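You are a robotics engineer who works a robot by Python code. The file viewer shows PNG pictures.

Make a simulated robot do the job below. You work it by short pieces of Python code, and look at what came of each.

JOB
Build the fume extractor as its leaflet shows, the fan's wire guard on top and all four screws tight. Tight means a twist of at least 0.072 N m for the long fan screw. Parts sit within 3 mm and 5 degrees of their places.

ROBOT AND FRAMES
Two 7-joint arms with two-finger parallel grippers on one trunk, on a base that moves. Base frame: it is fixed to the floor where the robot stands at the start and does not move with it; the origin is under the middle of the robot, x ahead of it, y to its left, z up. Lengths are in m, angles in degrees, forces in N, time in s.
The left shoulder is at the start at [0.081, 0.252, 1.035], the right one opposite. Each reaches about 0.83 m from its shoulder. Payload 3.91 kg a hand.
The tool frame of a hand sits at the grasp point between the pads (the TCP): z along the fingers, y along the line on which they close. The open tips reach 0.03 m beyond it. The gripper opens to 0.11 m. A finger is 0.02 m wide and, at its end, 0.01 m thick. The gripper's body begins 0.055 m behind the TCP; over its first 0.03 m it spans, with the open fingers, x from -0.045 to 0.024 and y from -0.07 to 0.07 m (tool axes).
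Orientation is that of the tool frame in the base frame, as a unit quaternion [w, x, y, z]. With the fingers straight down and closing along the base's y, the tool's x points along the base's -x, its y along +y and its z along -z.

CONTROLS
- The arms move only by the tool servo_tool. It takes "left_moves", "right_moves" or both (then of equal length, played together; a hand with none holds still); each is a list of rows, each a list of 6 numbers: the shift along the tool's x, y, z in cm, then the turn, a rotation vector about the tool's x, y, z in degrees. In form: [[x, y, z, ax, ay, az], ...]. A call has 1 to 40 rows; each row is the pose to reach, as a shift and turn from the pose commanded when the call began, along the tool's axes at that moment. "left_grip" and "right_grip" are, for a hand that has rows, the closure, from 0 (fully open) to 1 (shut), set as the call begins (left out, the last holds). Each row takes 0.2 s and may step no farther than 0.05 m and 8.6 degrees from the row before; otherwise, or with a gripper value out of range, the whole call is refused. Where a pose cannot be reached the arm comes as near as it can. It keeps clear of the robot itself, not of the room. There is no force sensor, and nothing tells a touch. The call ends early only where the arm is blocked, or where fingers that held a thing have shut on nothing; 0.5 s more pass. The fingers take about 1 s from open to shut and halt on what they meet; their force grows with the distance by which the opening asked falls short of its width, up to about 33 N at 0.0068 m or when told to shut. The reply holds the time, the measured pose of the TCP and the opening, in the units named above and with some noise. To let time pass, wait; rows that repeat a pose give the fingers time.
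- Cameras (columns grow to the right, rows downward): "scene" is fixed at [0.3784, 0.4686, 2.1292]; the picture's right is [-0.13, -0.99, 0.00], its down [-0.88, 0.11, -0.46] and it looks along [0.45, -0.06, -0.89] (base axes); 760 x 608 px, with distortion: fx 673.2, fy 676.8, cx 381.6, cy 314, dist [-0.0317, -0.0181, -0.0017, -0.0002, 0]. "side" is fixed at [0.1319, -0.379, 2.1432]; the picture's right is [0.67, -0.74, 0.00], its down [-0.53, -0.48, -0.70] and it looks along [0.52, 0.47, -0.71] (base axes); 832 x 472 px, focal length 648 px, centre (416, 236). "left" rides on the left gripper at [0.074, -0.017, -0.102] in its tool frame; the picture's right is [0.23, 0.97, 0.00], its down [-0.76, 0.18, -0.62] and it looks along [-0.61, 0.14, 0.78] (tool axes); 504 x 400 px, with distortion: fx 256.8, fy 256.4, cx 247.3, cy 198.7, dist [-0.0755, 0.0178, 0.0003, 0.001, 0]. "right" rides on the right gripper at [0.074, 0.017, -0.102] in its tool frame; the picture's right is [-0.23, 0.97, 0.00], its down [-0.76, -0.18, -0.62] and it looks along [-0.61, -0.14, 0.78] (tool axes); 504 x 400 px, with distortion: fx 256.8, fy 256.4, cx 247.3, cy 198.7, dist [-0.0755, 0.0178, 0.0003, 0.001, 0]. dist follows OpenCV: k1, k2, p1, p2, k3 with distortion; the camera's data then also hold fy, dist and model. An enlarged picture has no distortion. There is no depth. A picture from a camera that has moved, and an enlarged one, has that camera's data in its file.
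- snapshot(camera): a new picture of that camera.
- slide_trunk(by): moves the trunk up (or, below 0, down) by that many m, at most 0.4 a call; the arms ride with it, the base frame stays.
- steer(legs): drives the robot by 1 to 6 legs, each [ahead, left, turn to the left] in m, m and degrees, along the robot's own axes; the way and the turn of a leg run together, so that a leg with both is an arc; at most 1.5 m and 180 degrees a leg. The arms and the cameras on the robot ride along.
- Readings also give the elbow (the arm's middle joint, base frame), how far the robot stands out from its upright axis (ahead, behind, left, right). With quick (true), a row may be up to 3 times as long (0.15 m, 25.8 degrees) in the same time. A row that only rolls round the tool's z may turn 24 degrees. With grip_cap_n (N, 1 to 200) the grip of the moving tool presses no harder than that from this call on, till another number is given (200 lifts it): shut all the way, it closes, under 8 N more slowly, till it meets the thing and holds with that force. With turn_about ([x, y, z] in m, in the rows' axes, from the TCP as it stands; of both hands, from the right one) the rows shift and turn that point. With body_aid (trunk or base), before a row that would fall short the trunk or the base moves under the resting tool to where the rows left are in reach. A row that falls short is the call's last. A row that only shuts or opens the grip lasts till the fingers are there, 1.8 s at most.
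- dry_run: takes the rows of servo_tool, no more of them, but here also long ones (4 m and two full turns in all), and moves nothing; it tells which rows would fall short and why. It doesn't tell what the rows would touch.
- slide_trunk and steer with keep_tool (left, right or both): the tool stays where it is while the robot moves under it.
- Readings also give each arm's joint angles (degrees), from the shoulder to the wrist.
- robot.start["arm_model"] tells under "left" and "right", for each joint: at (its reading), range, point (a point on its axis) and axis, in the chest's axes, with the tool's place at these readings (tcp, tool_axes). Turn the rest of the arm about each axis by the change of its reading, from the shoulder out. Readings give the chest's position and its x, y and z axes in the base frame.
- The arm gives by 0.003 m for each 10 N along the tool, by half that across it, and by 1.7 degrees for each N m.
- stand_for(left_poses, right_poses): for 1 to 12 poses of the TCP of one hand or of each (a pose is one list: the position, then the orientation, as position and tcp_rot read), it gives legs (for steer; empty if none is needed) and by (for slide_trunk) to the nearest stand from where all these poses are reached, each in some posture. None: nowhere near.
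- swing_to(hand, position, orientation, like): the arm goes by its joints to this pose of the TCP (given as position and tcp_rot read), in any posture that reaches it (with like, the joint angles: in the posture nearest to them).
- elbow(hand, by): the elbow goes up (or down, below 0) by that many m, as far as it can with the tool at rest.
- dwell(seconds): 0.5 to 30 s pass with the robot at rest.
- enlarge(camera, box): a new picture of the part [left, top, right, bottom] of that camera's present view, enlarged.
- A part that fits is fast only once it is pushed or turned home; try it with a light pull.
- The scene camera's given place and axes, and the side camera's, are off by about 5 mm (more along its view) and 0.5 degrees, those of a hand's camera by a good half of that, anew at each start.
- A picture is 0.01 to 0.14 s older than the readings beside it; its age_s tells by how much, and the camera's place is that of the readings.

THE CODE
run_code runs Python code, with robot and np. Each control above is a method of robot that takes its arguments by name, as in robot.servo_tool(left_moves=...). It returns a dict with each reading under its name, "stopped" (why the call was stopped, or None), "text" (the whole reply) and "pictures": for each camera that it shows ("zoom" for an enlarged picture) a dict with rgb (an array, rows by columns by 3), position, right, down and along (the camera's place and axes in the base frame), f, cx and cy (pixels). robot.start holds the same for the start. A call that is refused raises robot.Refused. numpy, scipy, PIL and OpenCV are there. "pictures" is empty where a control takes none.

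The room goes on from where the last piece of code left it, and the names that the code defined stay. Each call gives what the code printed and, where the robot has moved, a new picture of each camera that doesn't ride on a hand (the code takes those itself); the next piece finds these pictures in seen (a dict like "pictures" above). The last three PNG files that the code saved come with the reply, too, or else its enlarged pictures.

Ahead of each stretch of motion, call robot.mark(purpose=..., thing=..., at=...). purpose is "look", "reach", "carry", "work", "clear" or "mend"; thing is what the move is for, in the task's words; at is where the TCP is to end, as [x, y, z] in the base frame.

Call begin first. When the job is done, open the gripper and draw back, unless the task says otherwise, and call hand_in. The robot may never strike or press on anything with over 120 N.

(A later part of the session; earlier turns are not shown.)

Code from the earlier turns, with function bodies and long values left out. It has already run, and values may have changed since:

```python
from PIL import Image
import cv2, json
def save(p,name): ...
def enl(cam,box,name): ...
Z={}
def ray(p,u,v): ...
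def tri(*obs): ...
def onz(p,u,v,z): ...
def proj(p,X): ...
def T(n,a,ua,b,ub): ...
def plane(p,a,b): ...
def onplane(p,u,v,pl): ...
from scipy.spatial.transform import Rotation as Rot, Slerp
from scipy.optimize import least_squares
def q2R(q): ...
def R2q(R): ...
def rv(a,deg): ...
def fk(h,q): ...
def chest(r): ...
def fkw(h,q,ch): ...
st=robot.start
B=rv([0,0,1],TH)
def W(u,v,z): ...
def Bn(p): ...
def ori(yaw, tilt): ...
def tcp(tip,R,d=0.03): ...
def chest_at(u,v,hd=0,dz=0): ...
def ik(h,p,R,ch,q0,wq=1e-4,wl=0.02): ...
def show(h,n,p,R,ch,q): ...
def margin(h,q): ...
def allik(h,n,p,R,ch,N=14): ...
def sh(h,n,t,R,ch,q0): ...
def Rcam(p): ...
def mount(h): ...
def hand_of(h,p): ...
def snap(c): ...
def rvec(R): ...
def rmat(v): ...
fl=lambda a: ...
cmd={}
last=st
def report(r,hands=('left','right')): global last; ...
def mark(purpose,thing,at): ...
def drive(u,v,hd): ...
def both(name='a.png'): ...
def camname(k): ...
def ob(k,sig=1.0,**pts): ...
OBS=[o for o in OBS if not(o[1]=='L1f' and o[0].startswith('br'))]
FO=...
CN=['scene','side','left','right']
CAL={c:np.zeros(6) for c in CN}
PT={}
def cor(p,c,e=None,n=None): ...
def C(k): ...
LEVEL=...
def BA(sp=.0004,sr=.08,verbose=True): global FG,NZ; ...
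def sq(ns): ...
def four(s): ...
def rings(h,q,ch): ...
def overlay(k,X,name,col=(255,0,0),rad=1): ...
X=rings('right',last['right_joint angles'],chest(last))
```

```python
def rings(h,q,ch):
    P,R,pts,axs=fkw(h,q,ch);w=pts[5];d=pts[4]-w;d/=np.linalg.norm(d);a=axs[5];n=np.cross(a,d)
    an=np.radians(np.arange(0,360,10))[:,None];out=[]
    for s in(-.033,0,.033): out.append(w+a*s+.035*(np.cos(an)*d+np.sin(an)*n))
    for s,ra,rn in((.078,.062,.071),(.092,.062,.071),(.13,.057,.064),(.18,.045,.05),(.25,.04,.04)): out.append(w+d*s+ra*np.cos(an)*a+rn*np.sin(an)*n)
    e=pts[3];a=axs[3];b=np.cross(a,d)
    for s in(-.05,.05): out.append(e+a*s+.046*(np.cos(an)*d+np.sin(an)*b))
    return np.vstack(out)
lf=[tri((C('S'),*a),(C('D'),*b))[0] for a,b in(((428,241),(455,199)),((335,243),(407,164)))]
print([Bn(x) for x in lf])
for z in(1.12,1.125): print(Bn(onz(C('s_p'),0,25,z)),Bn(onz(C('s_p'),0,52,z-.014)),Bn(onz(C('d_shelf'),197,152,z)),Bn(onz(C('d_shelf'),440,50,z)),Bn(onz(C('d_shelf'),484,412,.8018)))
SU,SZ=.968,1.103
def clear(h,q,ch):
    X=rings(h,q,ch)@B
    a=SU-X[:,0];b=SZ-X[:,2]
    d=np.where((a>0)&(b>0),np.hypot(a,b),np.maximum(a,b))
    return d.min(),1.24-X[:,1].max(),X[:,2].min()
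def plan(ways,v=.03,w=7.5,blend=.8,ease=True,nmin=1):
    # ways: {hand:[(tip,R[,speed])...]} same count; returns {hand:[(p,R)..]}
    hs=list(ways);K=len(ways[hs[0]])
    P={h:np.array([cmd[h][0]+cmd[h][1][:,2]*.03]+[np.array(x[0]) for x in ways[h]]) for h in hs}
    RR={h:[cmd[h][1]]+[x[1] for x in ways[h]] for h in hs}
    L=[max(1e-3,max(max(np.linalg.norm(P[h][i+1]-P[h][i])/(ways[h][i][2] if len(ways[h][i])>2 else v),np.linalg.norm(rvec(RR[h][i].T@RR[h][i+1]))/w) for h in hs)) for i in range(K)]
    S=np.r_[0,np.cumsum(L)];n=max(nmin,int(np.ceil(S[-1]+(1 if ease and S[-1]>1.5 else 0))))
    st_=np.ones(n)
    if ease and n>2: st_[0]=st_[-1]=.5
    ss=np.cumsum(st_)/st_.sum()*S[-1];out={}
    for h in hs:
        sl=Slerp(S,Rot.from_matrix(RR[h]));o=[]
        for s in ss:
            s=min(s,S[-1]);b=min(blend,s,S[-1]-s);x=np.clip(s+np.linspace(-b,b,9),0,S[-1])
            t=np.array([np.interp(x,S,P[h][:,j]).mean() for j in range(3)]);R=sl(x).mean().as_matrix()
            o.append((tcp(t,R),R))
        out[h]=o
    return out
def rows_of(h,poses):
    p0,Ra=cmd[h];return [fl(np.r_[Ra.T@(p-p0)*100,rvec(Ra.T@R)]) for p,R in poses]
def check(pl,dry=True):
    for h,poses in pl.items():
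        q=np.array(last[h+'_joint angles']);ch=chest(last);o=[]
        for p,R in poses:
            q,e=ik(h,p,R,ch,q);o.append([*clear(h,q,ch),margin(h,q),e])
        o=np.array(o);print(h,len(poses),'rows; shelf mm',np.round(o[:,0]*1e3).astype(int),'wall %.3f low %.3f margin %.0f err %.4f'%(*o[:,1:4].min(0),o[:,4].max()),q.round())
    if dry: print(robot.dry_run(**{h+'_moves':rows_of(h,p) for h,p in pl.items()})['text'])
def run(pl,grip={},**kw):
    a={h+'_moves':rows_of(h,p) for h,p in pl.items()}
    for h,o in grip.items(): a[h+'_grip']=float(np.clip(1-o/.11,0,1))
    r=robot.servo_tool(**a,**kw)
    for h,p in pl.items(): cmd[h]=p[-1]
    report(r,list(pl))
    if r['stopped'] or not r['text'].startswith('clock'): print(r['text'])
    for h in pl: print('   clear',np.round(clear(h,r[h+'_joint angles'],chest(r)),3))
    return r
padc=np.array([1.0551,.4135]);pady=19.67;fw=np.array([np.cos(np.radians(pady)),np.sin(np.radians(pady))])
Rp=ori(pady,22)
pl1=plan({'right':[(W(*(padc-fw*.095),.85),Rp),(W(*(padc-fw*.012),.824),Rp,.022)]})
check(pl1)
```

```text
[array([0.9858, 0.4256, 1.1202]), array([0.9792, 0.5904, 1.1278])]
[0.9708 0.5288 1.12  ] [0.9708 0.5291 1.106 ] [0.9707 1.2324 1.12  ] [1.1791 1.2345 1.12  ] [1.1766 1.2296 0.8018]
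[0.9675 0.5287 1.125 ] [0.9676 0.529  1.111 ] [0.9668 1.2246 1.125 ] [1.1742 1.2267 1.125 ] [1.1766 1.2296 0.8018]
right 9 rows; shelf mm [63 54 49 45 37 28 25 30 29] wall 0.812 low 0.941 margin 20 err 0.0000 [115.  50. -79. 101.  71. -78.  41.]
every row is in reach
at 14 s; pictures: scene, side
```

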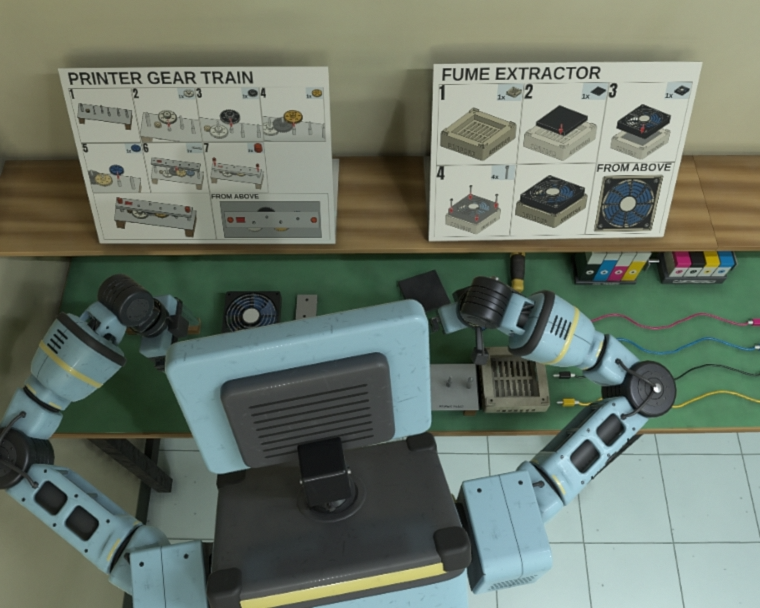

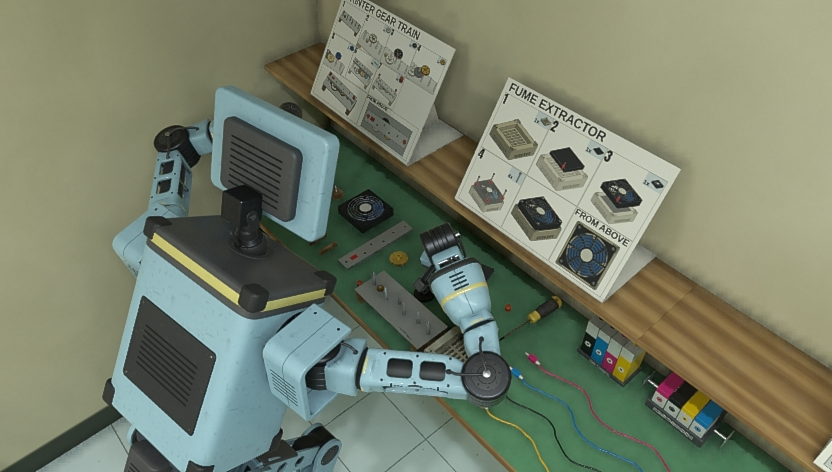

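```python
Rp=ori(pady,20)
pl1=plan({'right':[(W(*(padc-fw*.10),.845),Rp),(W(*(padc-fw*.012),.822),Rp,.022)]})
check(pl1,False)
mark('reach','filter pad',tcp(W(*(padc+fw*.004),.8095),Rp))
r=run(pl1)
Z['R2']=snap('right');save(Z['R2'],'a.png')
Z['R2p']=enl('right',[120,40,400,262],'b.png')
print([proj(C('R2p'),PT[n]).round(1) for n in('pa','pb','pc','pd')])
```

```text
right 9 rows; shelf mm [63 53 48 44 34 26 25 29 25] wall 0.809 low 0.940 margin 20 err 0.0000 [114.  49. -78. 100.  72. -81.  40.]
t 16.3 stopped None chest [0.5223, 0.5115, 1.0452] [0.8296, 0.0457, -0.5565]
right tipB [1.043  0.4092 0.8241] open 0.1102 q [111.7, 49.2, -74.5, 100.2, 70.4, -81.8, 40.0] elbowB [0.79 0.14 0.99]
   cam-cmd mm [-0.88 -0.38  2.05] read-cmd [-0.42 -0.6   1.21] rot [-0.072 -0.289  0.243]
   clear [0.029 0.811 0.934]
[array([345.3, 261.4]), array([157.1, 296.1]), array([ 56. , 159.4]), array([348.9,  86.2])]
at 16 s; pictures: scene, side, a.png, b.png
```

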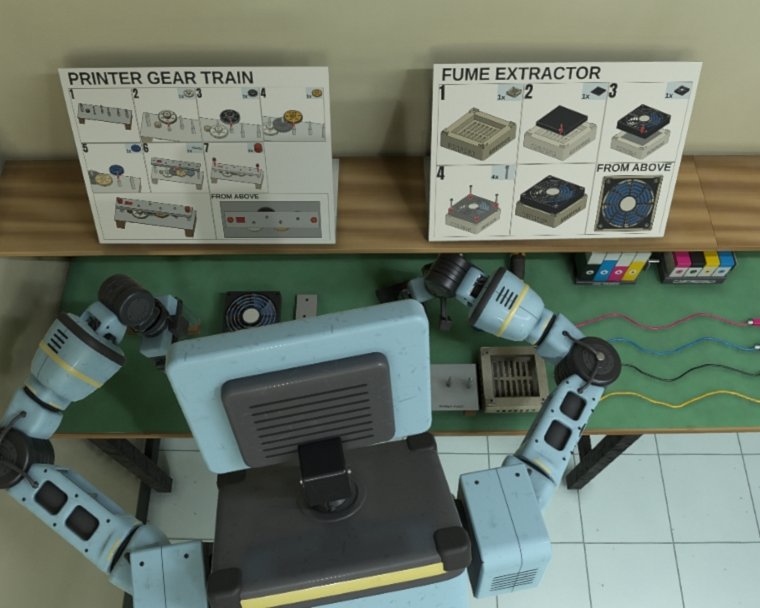

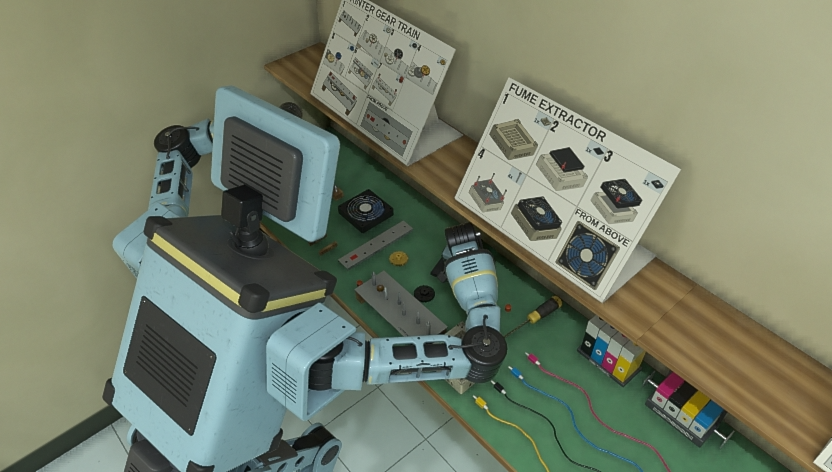

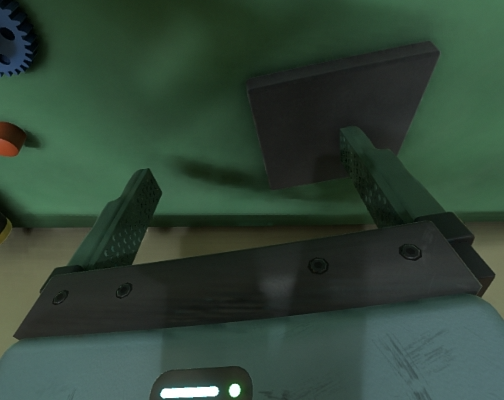

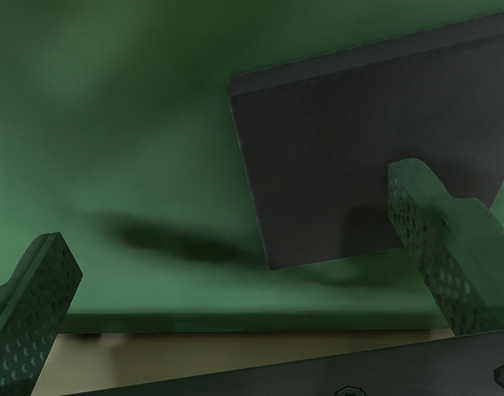

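```python
Z['R2p']=enl('right',[230,25,460,208],'a.png')
Z['s_h2']=enl('scene',[455,330,575,426],'b.png')
Z['L2f']=enl('left',[265,100,425,227],'c.png')
print([proj(C('R2'),PT[n]).round(1) for n in('cap','bg')])
```

```text
[array([  1.5, 147.3]), array([-48.1,  38.8])]
at 16 s; pictures: a.png, b.png, c.png
```

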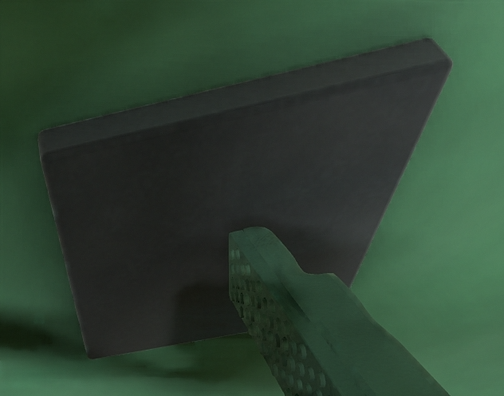

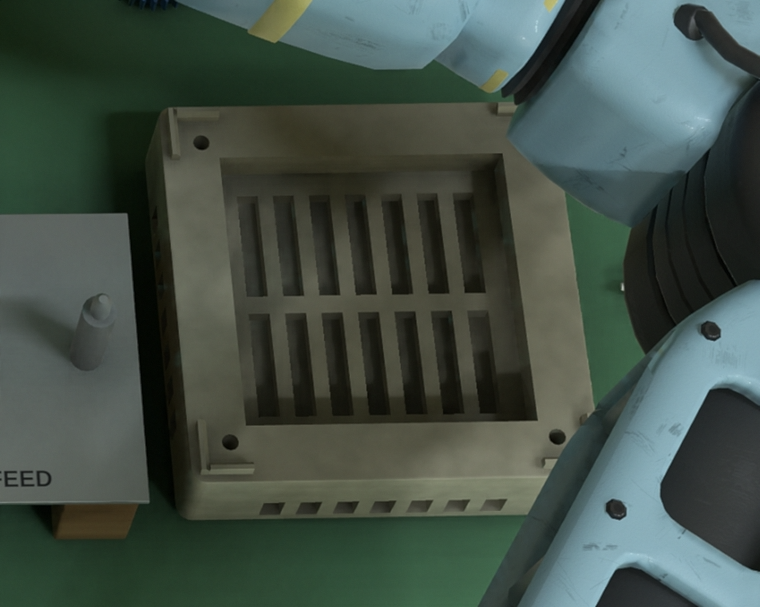

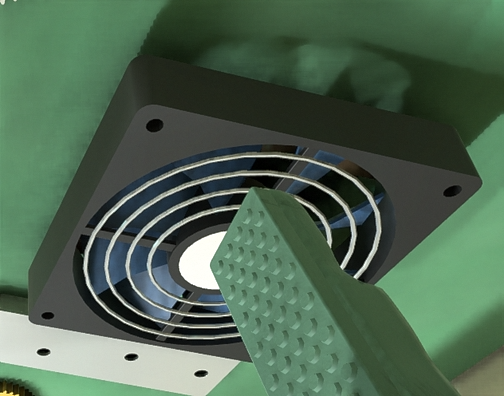

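```python
def fitsq(P,obs,side,x0):
    # obs: {(su,sv):(u,v)} corners of a level square
    def f(x):
        return np.ravel([proj(P,W(*x[:3])+B@rv([0,0,1],x[3])@[a*side/2,b*side/2,0])-uv for (a,b),uv in obs.items()])
    s=least_squares(f,x0,x_scale=[.001,.001,.001,1]);return s.x,s.fun.round(1)
o={(-1,-1):(42,157),(-1,1):(453,62),(1,-1):(89,359)}
print(fitsq(C('R2p'),o,.0904,[1.05,.46,.812,19]))
X=[Bn(onz(C('R2p'),*uv,.8118)) for uv in o.values()];print(X,(X[1]+X[2])/2,np.linalg.norm(X[1]-X[0]),np.linalg.norm(X[2]-X[0]))
print(Bn(onz(C('R2p'),351,288,.8118)),Bn(onz(C('R2p'),38,133,.8018)),Bn(onz(C('R2p'),431,37,.8018)))
print('black gear',Bn(onz(C('R1k'),119,166,.8165)),'yellow',Bn(onz(C('R1k'),394,267,.8165)))
print('pegs',[Bn(tri((C('S'),*a),(C('d_arm2'),*b))[0]) for a,b in(((362,376),(95,224)),((469,375),(310,422)))],Bn(tri((C('s_h'),103,296),(C('d_h'),213,36))[0]))
```

```text
(array([ 1.0313,  0.4653,  0.8125, 18.7447]), array([ 0.1,  0.3,  0.1, -0.1, -0.3, -0.3]))
[array([1.0034, 0.408 , 0.8118]), array([0.9743, 0.4943, 0.8118]), array([1.0899, 0.4375, 0.8118])] [1.0321 0.4659 0.8118] 0.09103408617547712 0.09133580884811632
[1.0461 0.5197 0.8118] [1.0038 0.4079 0.8018] [0.974  0.494  0.8018]
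black gear [0.915  0.4528 0.8165] yellow [0.9465 0.5947 0.8165]
pegs [array([0.8261, 0.5493, 0.8791]), array([0.8255, 0.3363, 0.8777])] [0.8206 0.3327 0.886 ]
at 16 s; pictures: none, as the robot has not moved
```

```python
padc=np.array([1.0316,.4655]);pady=18.75;fw=np.array([np.cos(np.radians(pady)),np.sin(np.radians(pady))])
Rp=ori(pady,20)
pl1=plan({'right':[(W(*(padc+fw*.004),.822),Rp,.02),(W(*(padc+fw*.004),.8085),Rp,.007)]},blend=.5)
check(pl1,False)
mark('reach','filter pad',pl1['right'][-1][0])
r=run(pl1)
Z['R3']=snap('right');save(Z['R3'],'a.png')
Z['R3p']=enl('right',[100,30,390,260],'b.png')
```

```text
right 6 rows; shelf mm [26 24 22 23 28 31] wall 0.752 low 0.941 margin 34 err 0.0000 [117.  42. -84.  99.  70. -79.  49.]
t 17.8 stopped None chest [0.5213, 0.513, 1.0449] [0.8292, 0.0457, -0.5571]
right tipB [1.0355 0.4669 0.8098] open 0.1102 q [111.8, 41.6, -76.6, 99.3, 67.2, -82.6, 47.3] elbowB [0.81 0.18 0.99]
   cam-cmd mm [ 0.07 -0.03  1.22] read-cmd [-0.1  -0.33  0.31] rot [-0.187 -0.263 -0.227]
   clear [0.038 0.753 0.927]
at 18 s; pictures: scene, side, a.png, b.png
```

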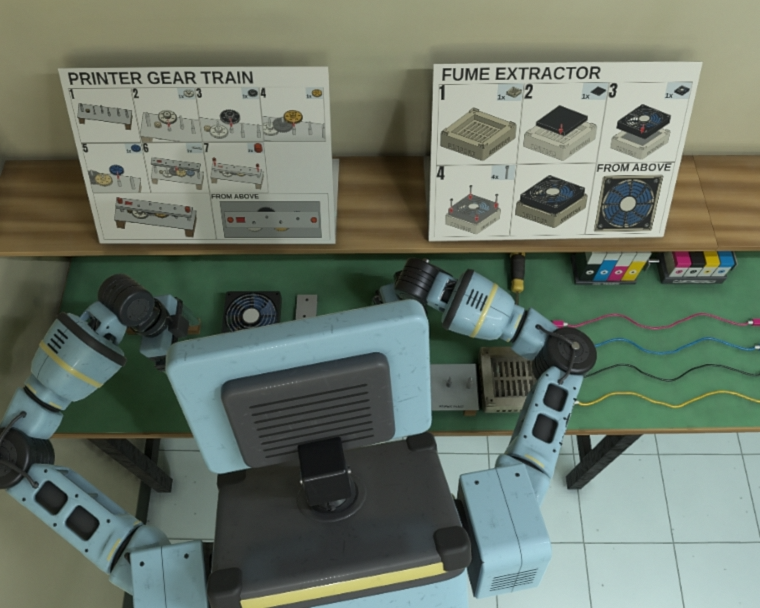

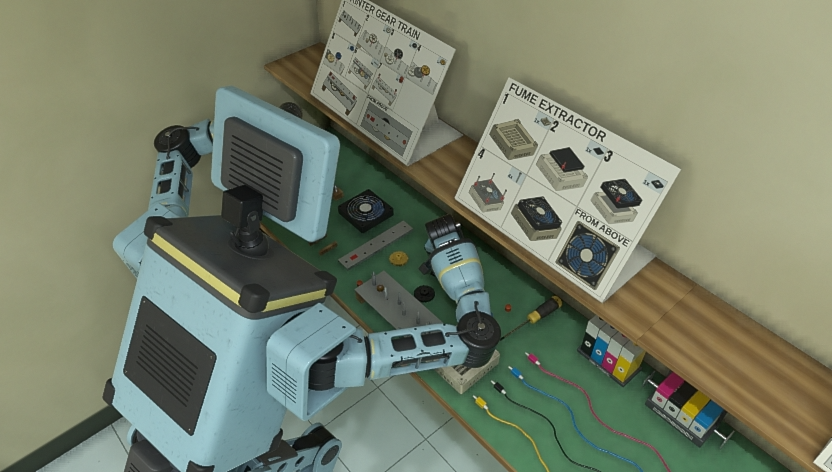

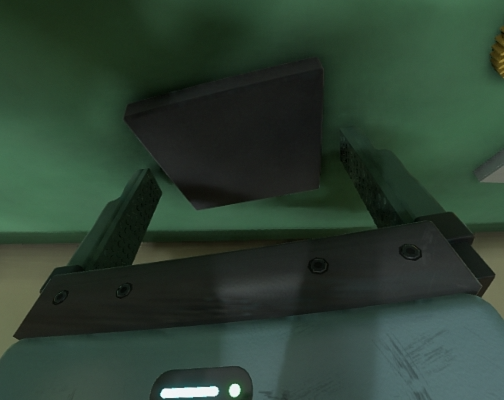

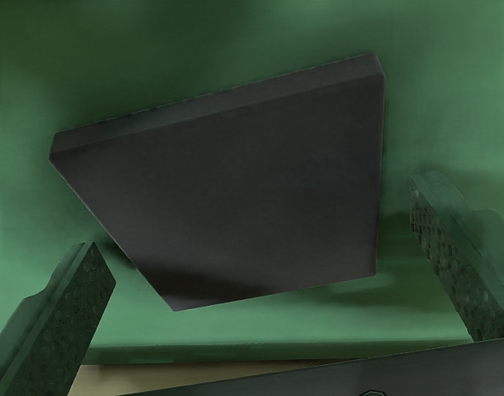

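```python
o={(-1,-1):(48,157),(-1,1):(385,74),(1,-1):(174,312),(1,1):(376,274)}
x,e=fitsq(C('R3p'),o,.0904,[1.03,.46,.812,19]);print(x,e)
def hold(h,n=1): return {h:[cmd[h]]*n}
if abs(x[2]-.8122)<.0012:
    r=run(hold('right'),{'right':0},grip_cap_n=14)
    Z['R4p']=enl('right',[100,30,390,260],'b.png')
```

```text
[ 1.0311  0.4655  0.8111 19.1039] [-0.2  0.6  0.2  0.  -0.2 -1.2  0.1  0.1]
t 19.4 stopped None chest [0.5212, 0.513, 1.0449] [0.8292, 0.0457, -0.557]
right tipB [1.0355 0.4668 0.8098] open 0.0913 q [111.8, 41.6, -76.6, 99.3, 67.1, -82.6, 47.3] elbowB [0.81 0.18 0.99]
   cam-cmd mm [-0.   -0.13  1.25] read-cmd [-0.1  -0.33  0.41] rot [-0.189 -0.276 -0.224]
   clear [0.038 0.753 0.927]
at 19 s; pictures: scene, side, b.png
```

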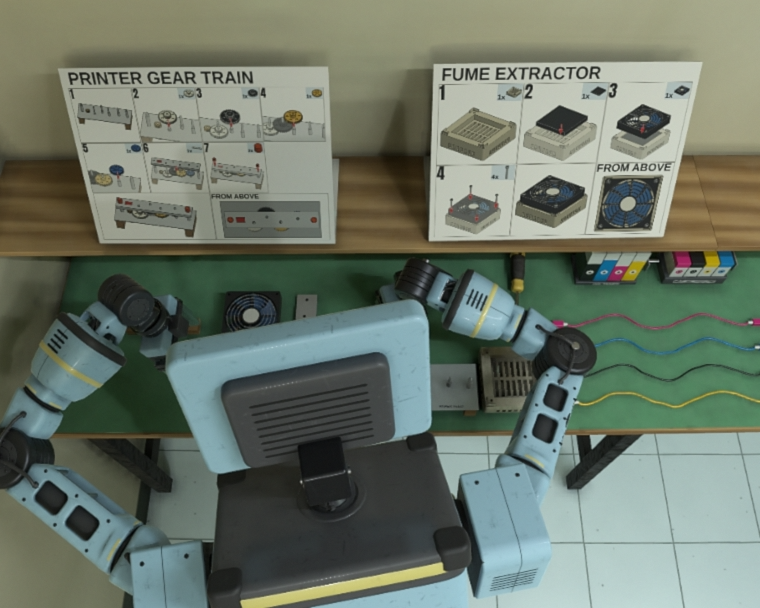

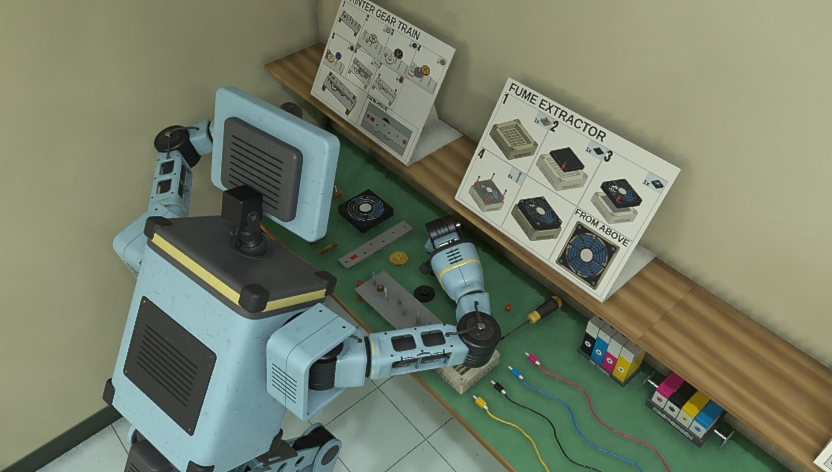

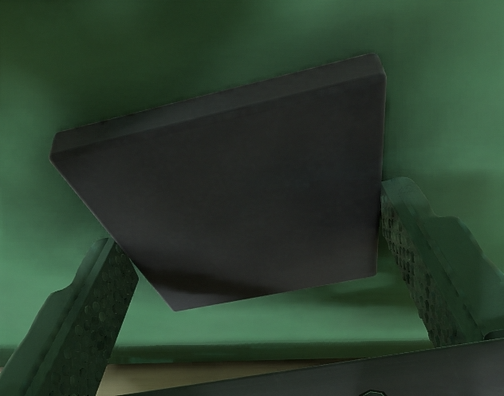

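```python
pl1=plan({'right':[(W(1.030,.464,.826),Rp,.009),(W(.985,.40,.852),ori(22,20),.025),(W(.945,.30,.875),ori(42,20),.025),(W(.8416,.2412,.872),ori(90.5,20),.025),(W(.8416,.2412,.864),ori(90.5,20),.008)]})
check(pl1,False)
mark('carry','filter pad',tcp(W(.8416,.2412,.845),ori(90.5,20)))
A={'right':pl1['right'][:3]};Bq={'right':pl1['right'][3:]}
print(robot.dry_run(right_moves=rows_of('right',pl1['right']))['text'])
```

```text
right 19 rows; shelf mm [35 31 26 19 18 21 24 26 29 32 37 45 52 59 65 72 78 82 83] wall 0.752 low 0.929 margin 22 err 0.0000 [ 88.  94. -49. 122. 111. -81. -53.]
every row is in reach
at 19 s; pictures: scene, side
```

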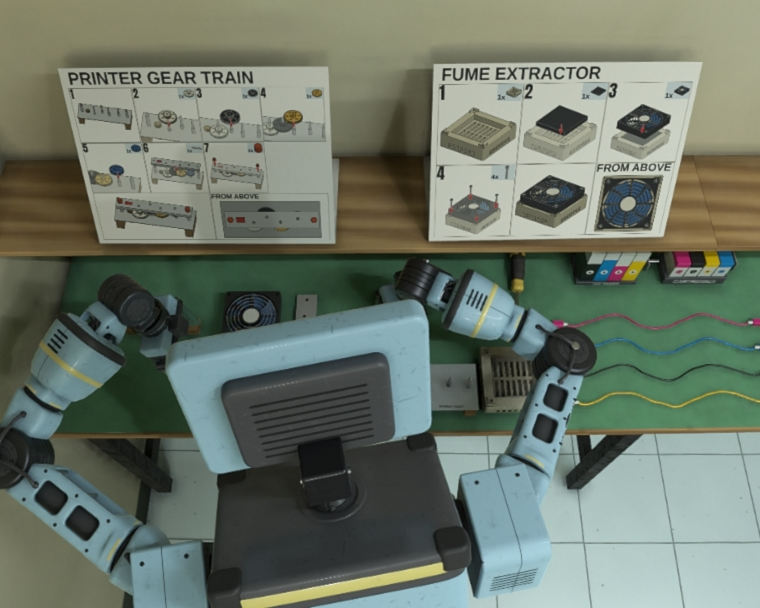

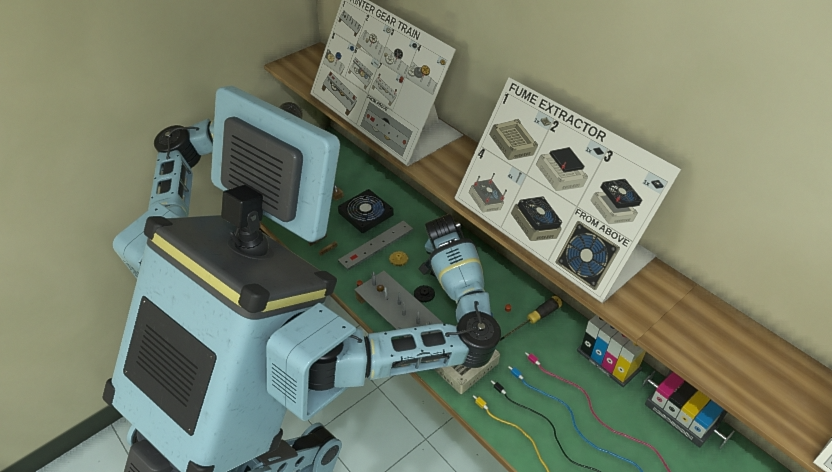

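```python
r=run(plan({'right':[(W(1.028,.463,.826),Rp,.008)]}))
Z['R5p']=enl('right',[100,30,390,260],'b.png')
```

```text
t 20.5 stopped None chest [0.5212, 0.513, 1.0449] [0.8293, 0.0457, -0.557]
right tipB [1.0269 0.4637 0.8273] open 0.0913 q [113.0, 42.6, -75.5, 101.4, 68.5, -84.7, 47.8] elbowB [0.81 0.17 0.99]
   cam-cmd mm [-1.26  0.51  1.22] read-cmd [0.67 0.65 2.01] rot [-0.205 -0.322 -0.188]
   clear [0.027 0.756 0.934]
at 21 s; pictures: scene, side, b.png
```

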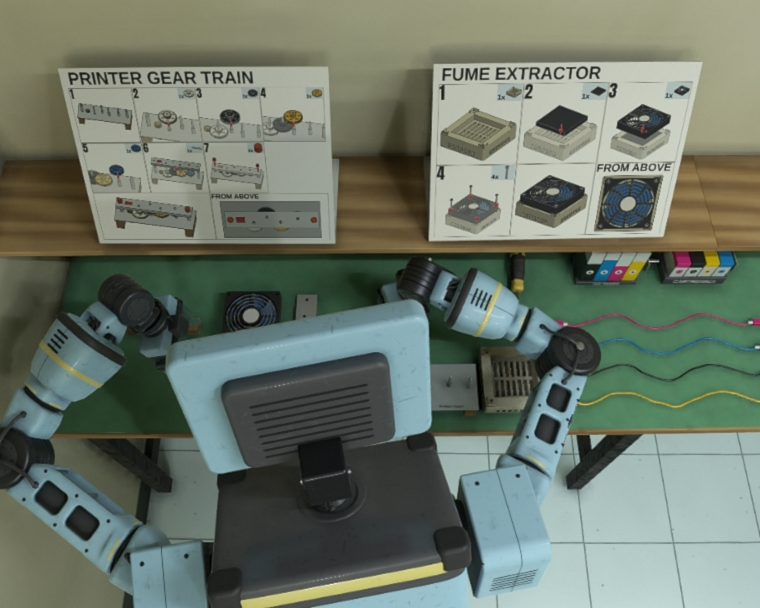

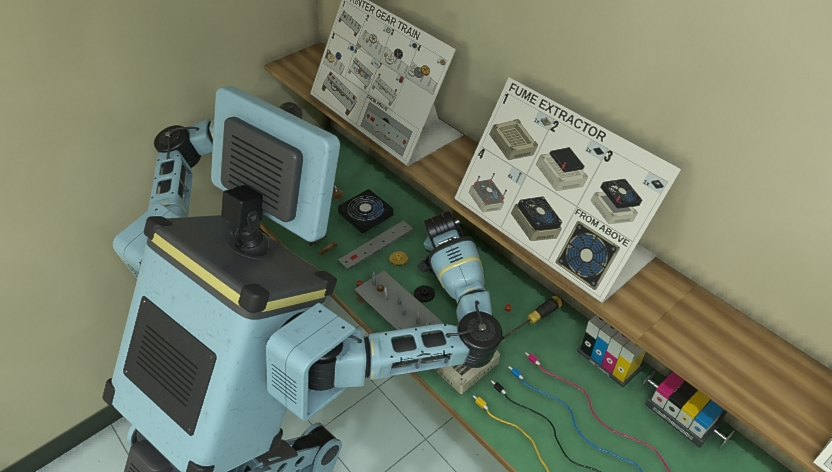

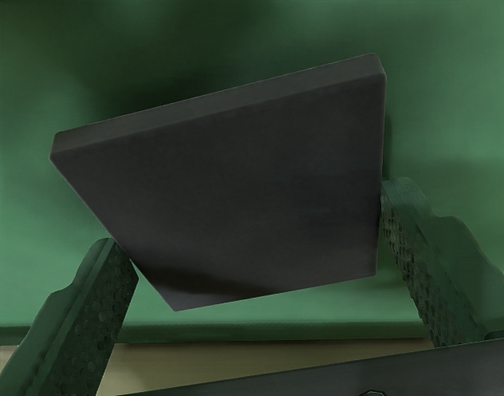

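```python
pl1=plan({'right':[(W(.98,.40,.848),ori(22,20),.025),(W(.945,.30,.875),ori(42,20),.025),(W(.8416,.2412,.872),ori(90.5,20),.025),(W(.8416,.2412,.862),ori(90.5,20),.008)]})
check(pl1,False)
r=run(pl1)
Z['R6']=snap('right');save(Z['R6'],'a.png')
Z['R6p']=enl('right',[80,0,380,238],'b.png')
Z['d_h6']=enl('side',[395,315,535,400],'c.png')
```

```text
right 17 rows; shelf mm [25 21 23 28 30 30 32 34 39 46 54 61 67 73 79 82 83] wall 0.766 low 0.936 margin 22 err 0.0000 [ 92.  94. -53. 122. 110. -81. -53.]
t 24.3 stopped None chest [0.5212, 0.513, 1.0454] [0.8295, 0.0457, -0.5566]
right tipB [0.8425 0.2409 0.8619] open 0.0913 q [105.2, 94.1, -66.1, 122.3, 109.8, -81.0, -53.0] elbowB [ 0.58 -0.    1.05]
   cam-cmd mm [ 0.68 -0.49 -0.16] read-cmd [-0.16 -1.24 -0.69] rot [ 0.362 -0.289 -0.417]
   clear [0.086 1.027 0.99 ]
at 24 s; pictures: scene, side, a.png, b.png, c.png
```

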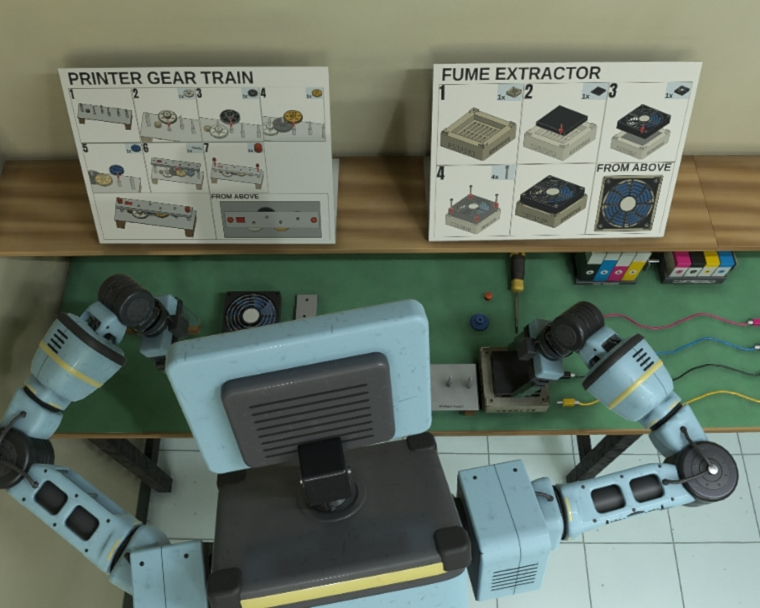

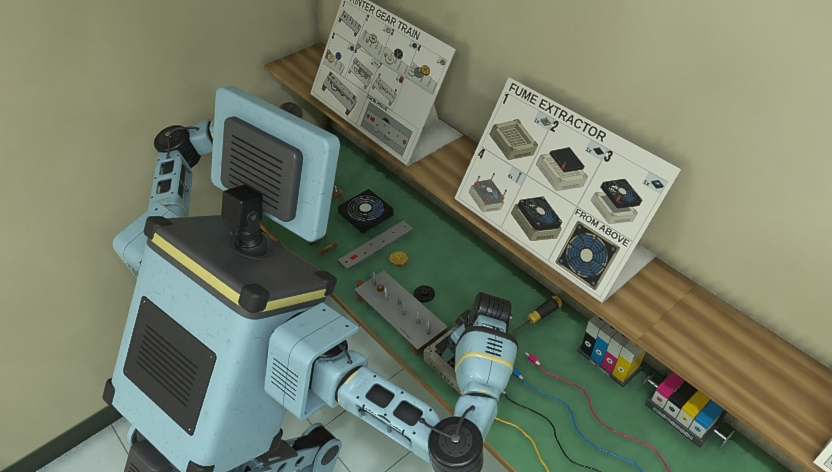

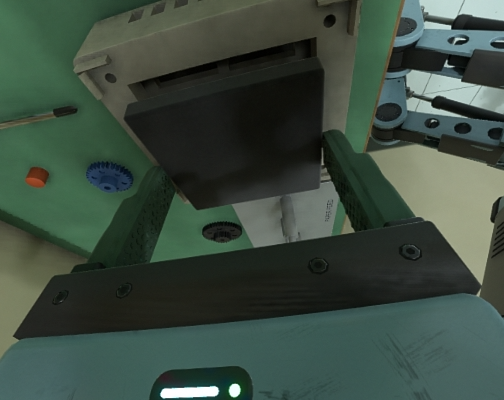

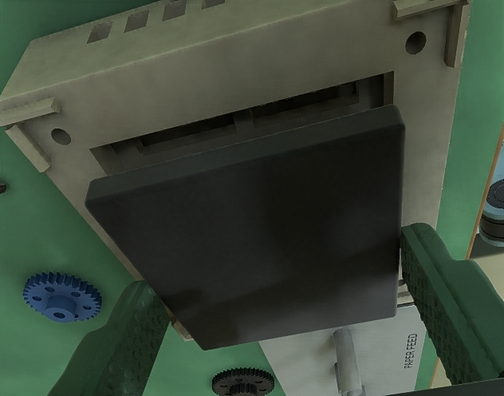

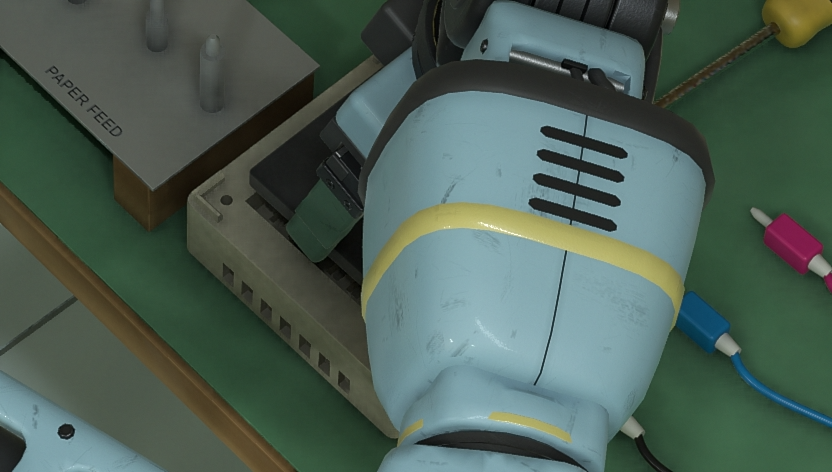

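```python
ob('R6p',.6,h_fr=(61,136.5),h_nr=(415.5,43),k_fr=(88.5,148.5),k_nr=(394.5,71),bg=(59.5,315))
BA(.0006,.12,False)
for n in(four('h_'),four('k_'),four('f_')): print(n[0],sq(n))
def CC(k):
    c=camname(k);return cor(Z[k],c,None,NZ.get((c,tuple(Z[k]['position']))))
def trueh(k,P=None):
    # hand pose from a corrected camera pose
    h=camname(k);P=CC(k) if P is None else P;e=CAL[h]
    Rc=Rcam(P)@cv2.Rodrigues(np.radians(e[3:]))[0].T;o=P['position']-Rc@e[:3]
    t,M=mount(h);R=Rc@M.T;return o-R@t,R
print(NZ[('right',tuple(Z['R6p']['position']))])
p,R=trueh('R6p');print(Bn(p+R[:,2]*.03),rvec(cmd['right'][1].T@R))
def mapuv(k1,k2,uv): 
    a,b=Z[k1],Z[k2];return ((uv[0]-a['cx'])/a['f']*b['f']+b['cx'],(uv[1]-a['cy'])/a['f']*b['f']+b['cy'])
o={(-1,-1):(49.5,157),(-1,1):(386.5,74),(1,-1):(174.5,312),(1,1):(377,274)}
o={k:mapuv('R5p','R6p',v) for k,v in o.items()};print(o)
for s in(.0904,.0913): print(fitsq(CC('R6p'),o,s,[.84,.24,.862,90]))
```

```text
finger l_f1 [-0.1 -3.2]
scene [-1.5   1.74  4.59] [ 0.26 -0.11  0.01]
side [ 0.83 -1.39  0.72] [ 0.05 -0.09  0.25]
left [-2.47  3.15  2.39] [-0.07 -0.16  0.12]
right [ 2.63 -1.99  0.59] [ 0.01 -0.01 -0.19]
finger [0.0097 0.0556 0.03   0.    ] cost 12.6 101
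noise rms [0.076  0.1205 0.1116 0.036  0.0109 0.0095]
h_fl (array([0.8423, 0.2365, 0.8401]), np.float64(0.5735740748784941), np.float64(0.1047645744881522), np.float64(0.10495661051885052))
k_fl (array([0.8424, 0.2364, 0.8401]), np.float64(0.48219191687727886), np.float64(0.09380177506781118), np.float64(0.09372977617502208))
f_fl (array([0.9855, 0.7897, 0.8389]), np.float64(0.0031038307396254977), np.float64(0.10498667881004077), np.float64(0.1049501039780889))
[-0.0001  0.0001 -0.      0.0117 -0.0133  0.0064]
[0.8424 0.2409 0.8619] [ 0.3715 -0.3025 -0.4268]
{(-1, -1): (85.20513796384392, 203.51879162702187), (-1, 1): (405.9323025689819, 124.52664129400569), (1, -1): (204.16921979067553, 351.03425309229306), (1, 1): (396.8910323501427, 314.86917221693625)}
(array([ 0.8421,  0.2368,  0.8629, 91.0883]), array([-0.7,  0.1,  0. ,  0.6,  0.5, -1.9,  0.7,  0.7]))
(array([ 0.8423,  0.2379,  0.862 , 91.0883]), array([-0.7,  0.1,  0. ,  0.6,  0.5, -1.9,  0.7,  0.7]))
at 24 s; pictures: none, as the robot has not moved
```

```python
Rq=ori(89.95,20)
r=run(plan({'right':[(W(.8418,.2406,.855),Rq,.005),(W(.8418,.2406,.8442),Rq,.005)]}))
Z['R7p']=enl('right',[80,0,380,238],'b.png')
Z['s_h7']=enl('scene',[455,330,575,426],'c.png')
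```

```text
t 25.6 stopped None chest [0.5211, 0.513, 1.0454] [0.8296, 0.0457, -0.5566]
right tipB [0.8409 0.2415 0.8452] open 0.0913 q [103.3, 94.5, -67.7, 122.6, 108.3, -78.0, -53.4] elbowB [ 0.58 -0.    1.04]
   cam-cmd mm [-0.99  0.85  0.93] read-cmd [ 0.58 -0.94 -0.69] rot [ 0.233 -0.196 -0.347]
   clear [0.094 1.028 0.978]
at 26 s; pictures: scene, side, b.png, c.png
```

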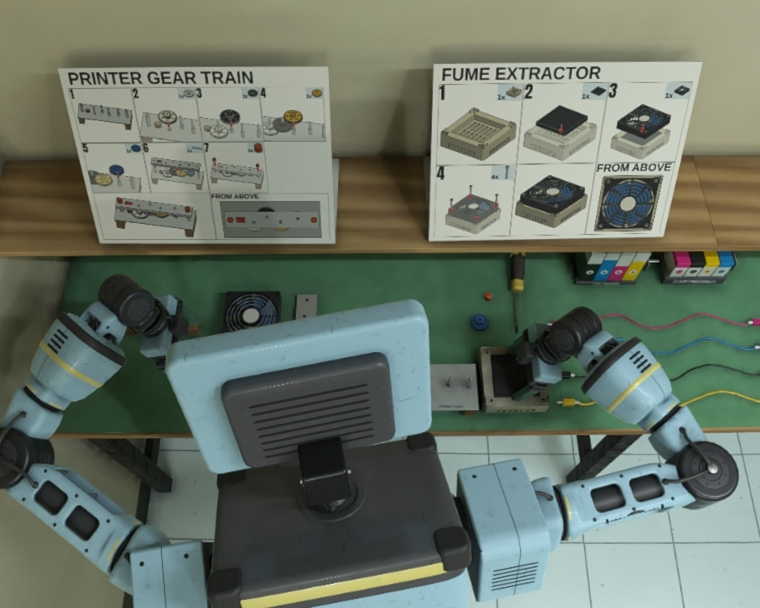

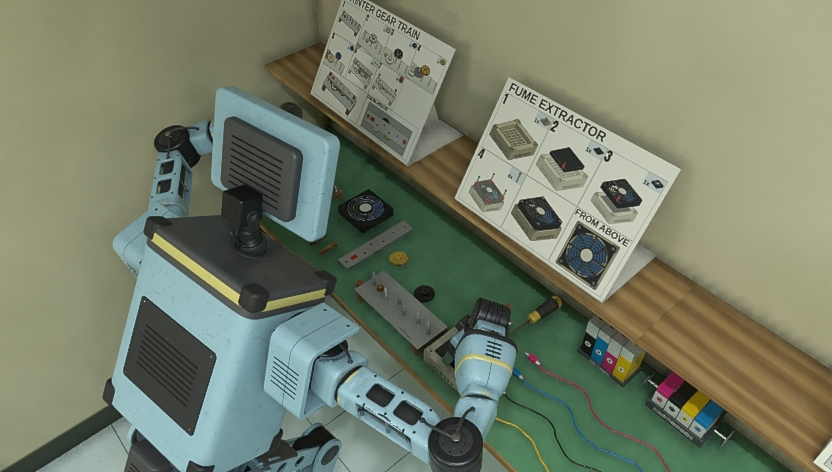

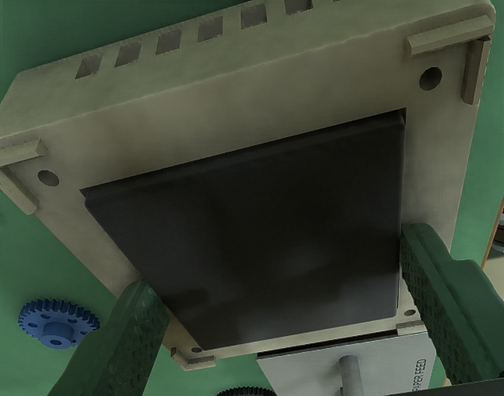

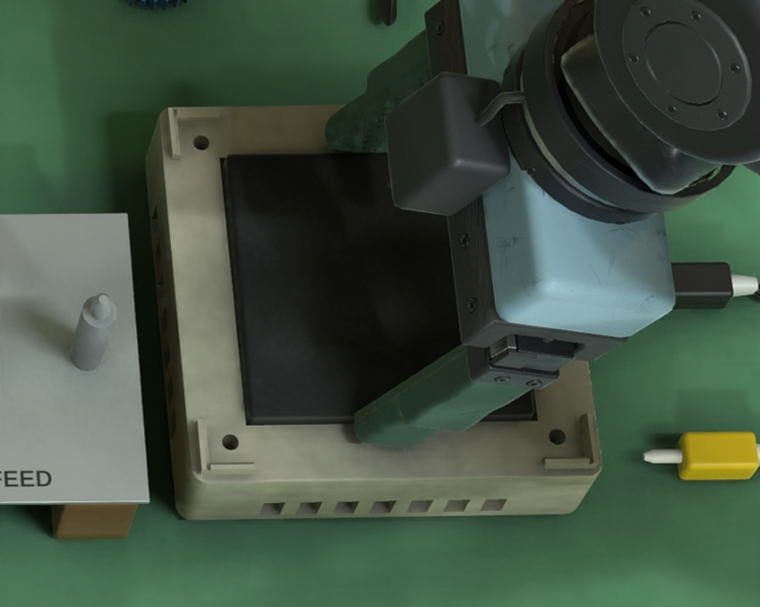

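```python
mark('clear','filter pad',cmd['right'][0])
r=run(hold('right'),{'right':.102})
Z['R8p']=enl('right',[80,0,380,238],'b.png')
Z['s_h8']=enl('scene',[455,330,575,426],'c.png')
```

```text
t 26.1 stopped None chest [0.5211, 0.513, 1.0454] [0.8295, 0.0457, -0.5566]
right tipB [0.8408 0.2414 0.8451] open 0.1021 q [103.3, 94.5, -67.7, 122.6, 108.3, -78.0, -53.4] elbowB [ 0.58 -0.    1.04]
   cam-cmd mm [-1.12  0.72  0.89] read-cmd [ 0.5  -1.05 -0.69] rot [ 0.2   -0.181 -0.33 ]
   clear [0.094 1.028 0.978]
at 26 s; pictures: scene, side, b.png, c.png
```

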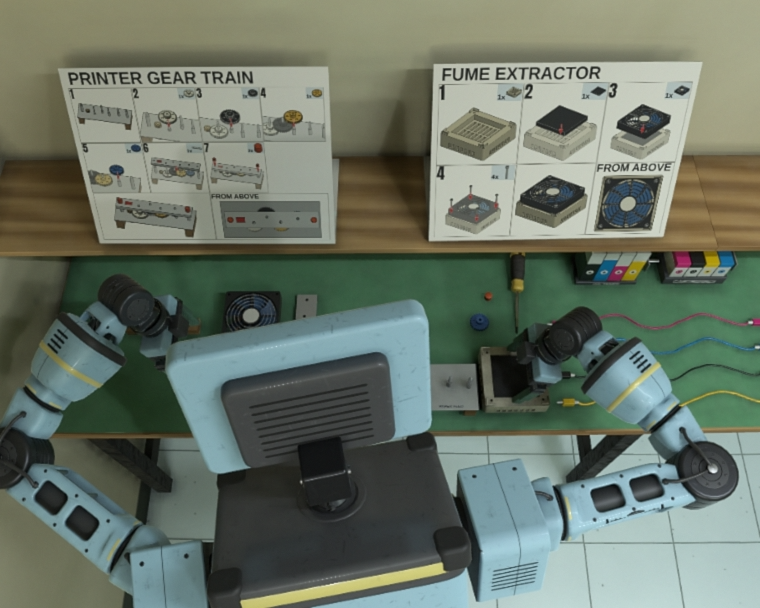

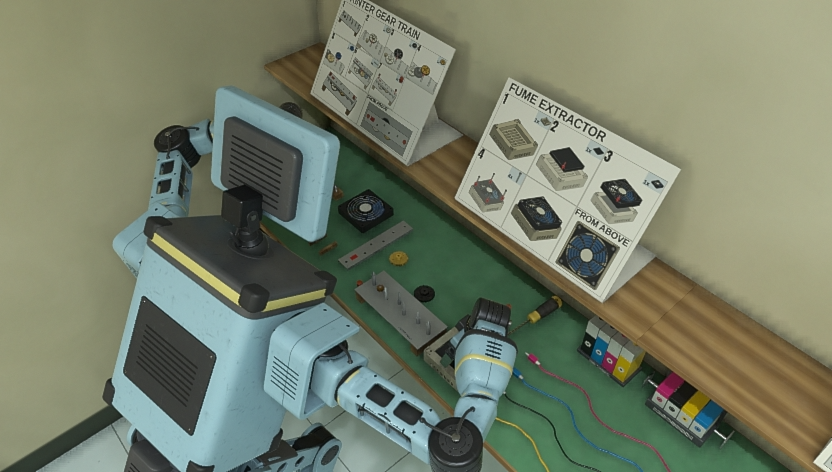

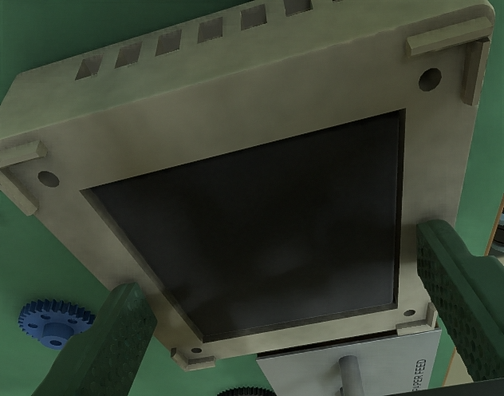

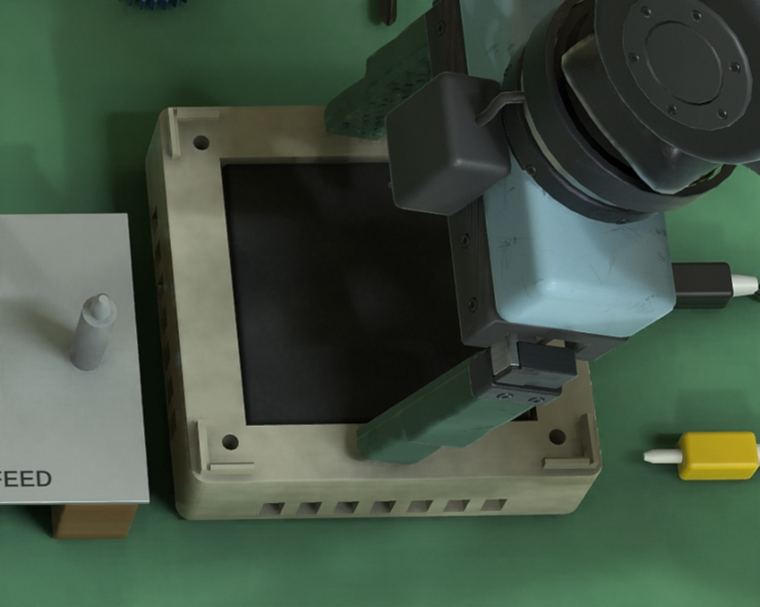

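```python
def zoomat(cam,uv,key,half=42):
    Wd,Hh={'scene':(760,608),'side':(832,472)}.get(cam,(504,400))
    hw=half;hh=int(round(half*Hh/Wd))
    x=int(np.clip(round(uv[0]),hw,Wd-hw));y=int(np.clip(round(uv[1]),hh,Hh-hh))
    Z[key]=robot.enlarge(camera=cam,box=[x-hw,y-hh,x+hw,y+hh])['pictures']['zoom'];return Z[key]
def zoomX(cam,X,key,half=42):
    return zoomat(cam,proj(cor(snap(cam),cam),X),key,half)
def tile(keys,name,cols=2,gain=1):
    ims=[Z[k]['rgb'] if isinstance(k,str) else k for k in keys];H=max(i.shape[0] for i in ims);Wd=max(i.shape[1] for i in ims)
    H=max(H,400);out=np.zeros((H*int(np.ceil(len(ims)/cols)),Wd*cols,3),np.uint8)
    for i,m in enumerate(ims): out[i//cols*H:i//cols*H+m.shape[0],i%cols*Wd:i%cols*Wd+m.shape[1]]=m
    if gain!=1: out=(255*(out/255.)**(1/gain)).astype(np.uint8)
    Image.fromarray(out).save(name)
for n in four('h_'): zoomX('right',PT[n],'R8'+n);print(n,proj(C('R8'+n),PT[n]).round(1))
tile(['R8'+n for n in four('h_')],'a.png',gain=1.4)
```

```text
h_fl [255.9 196.5]
h_fr [258.8 203.7]
h_nr [244.7 201. ]
h_nl [249.9 196.5]
at 26 s; pictures: a.png
```

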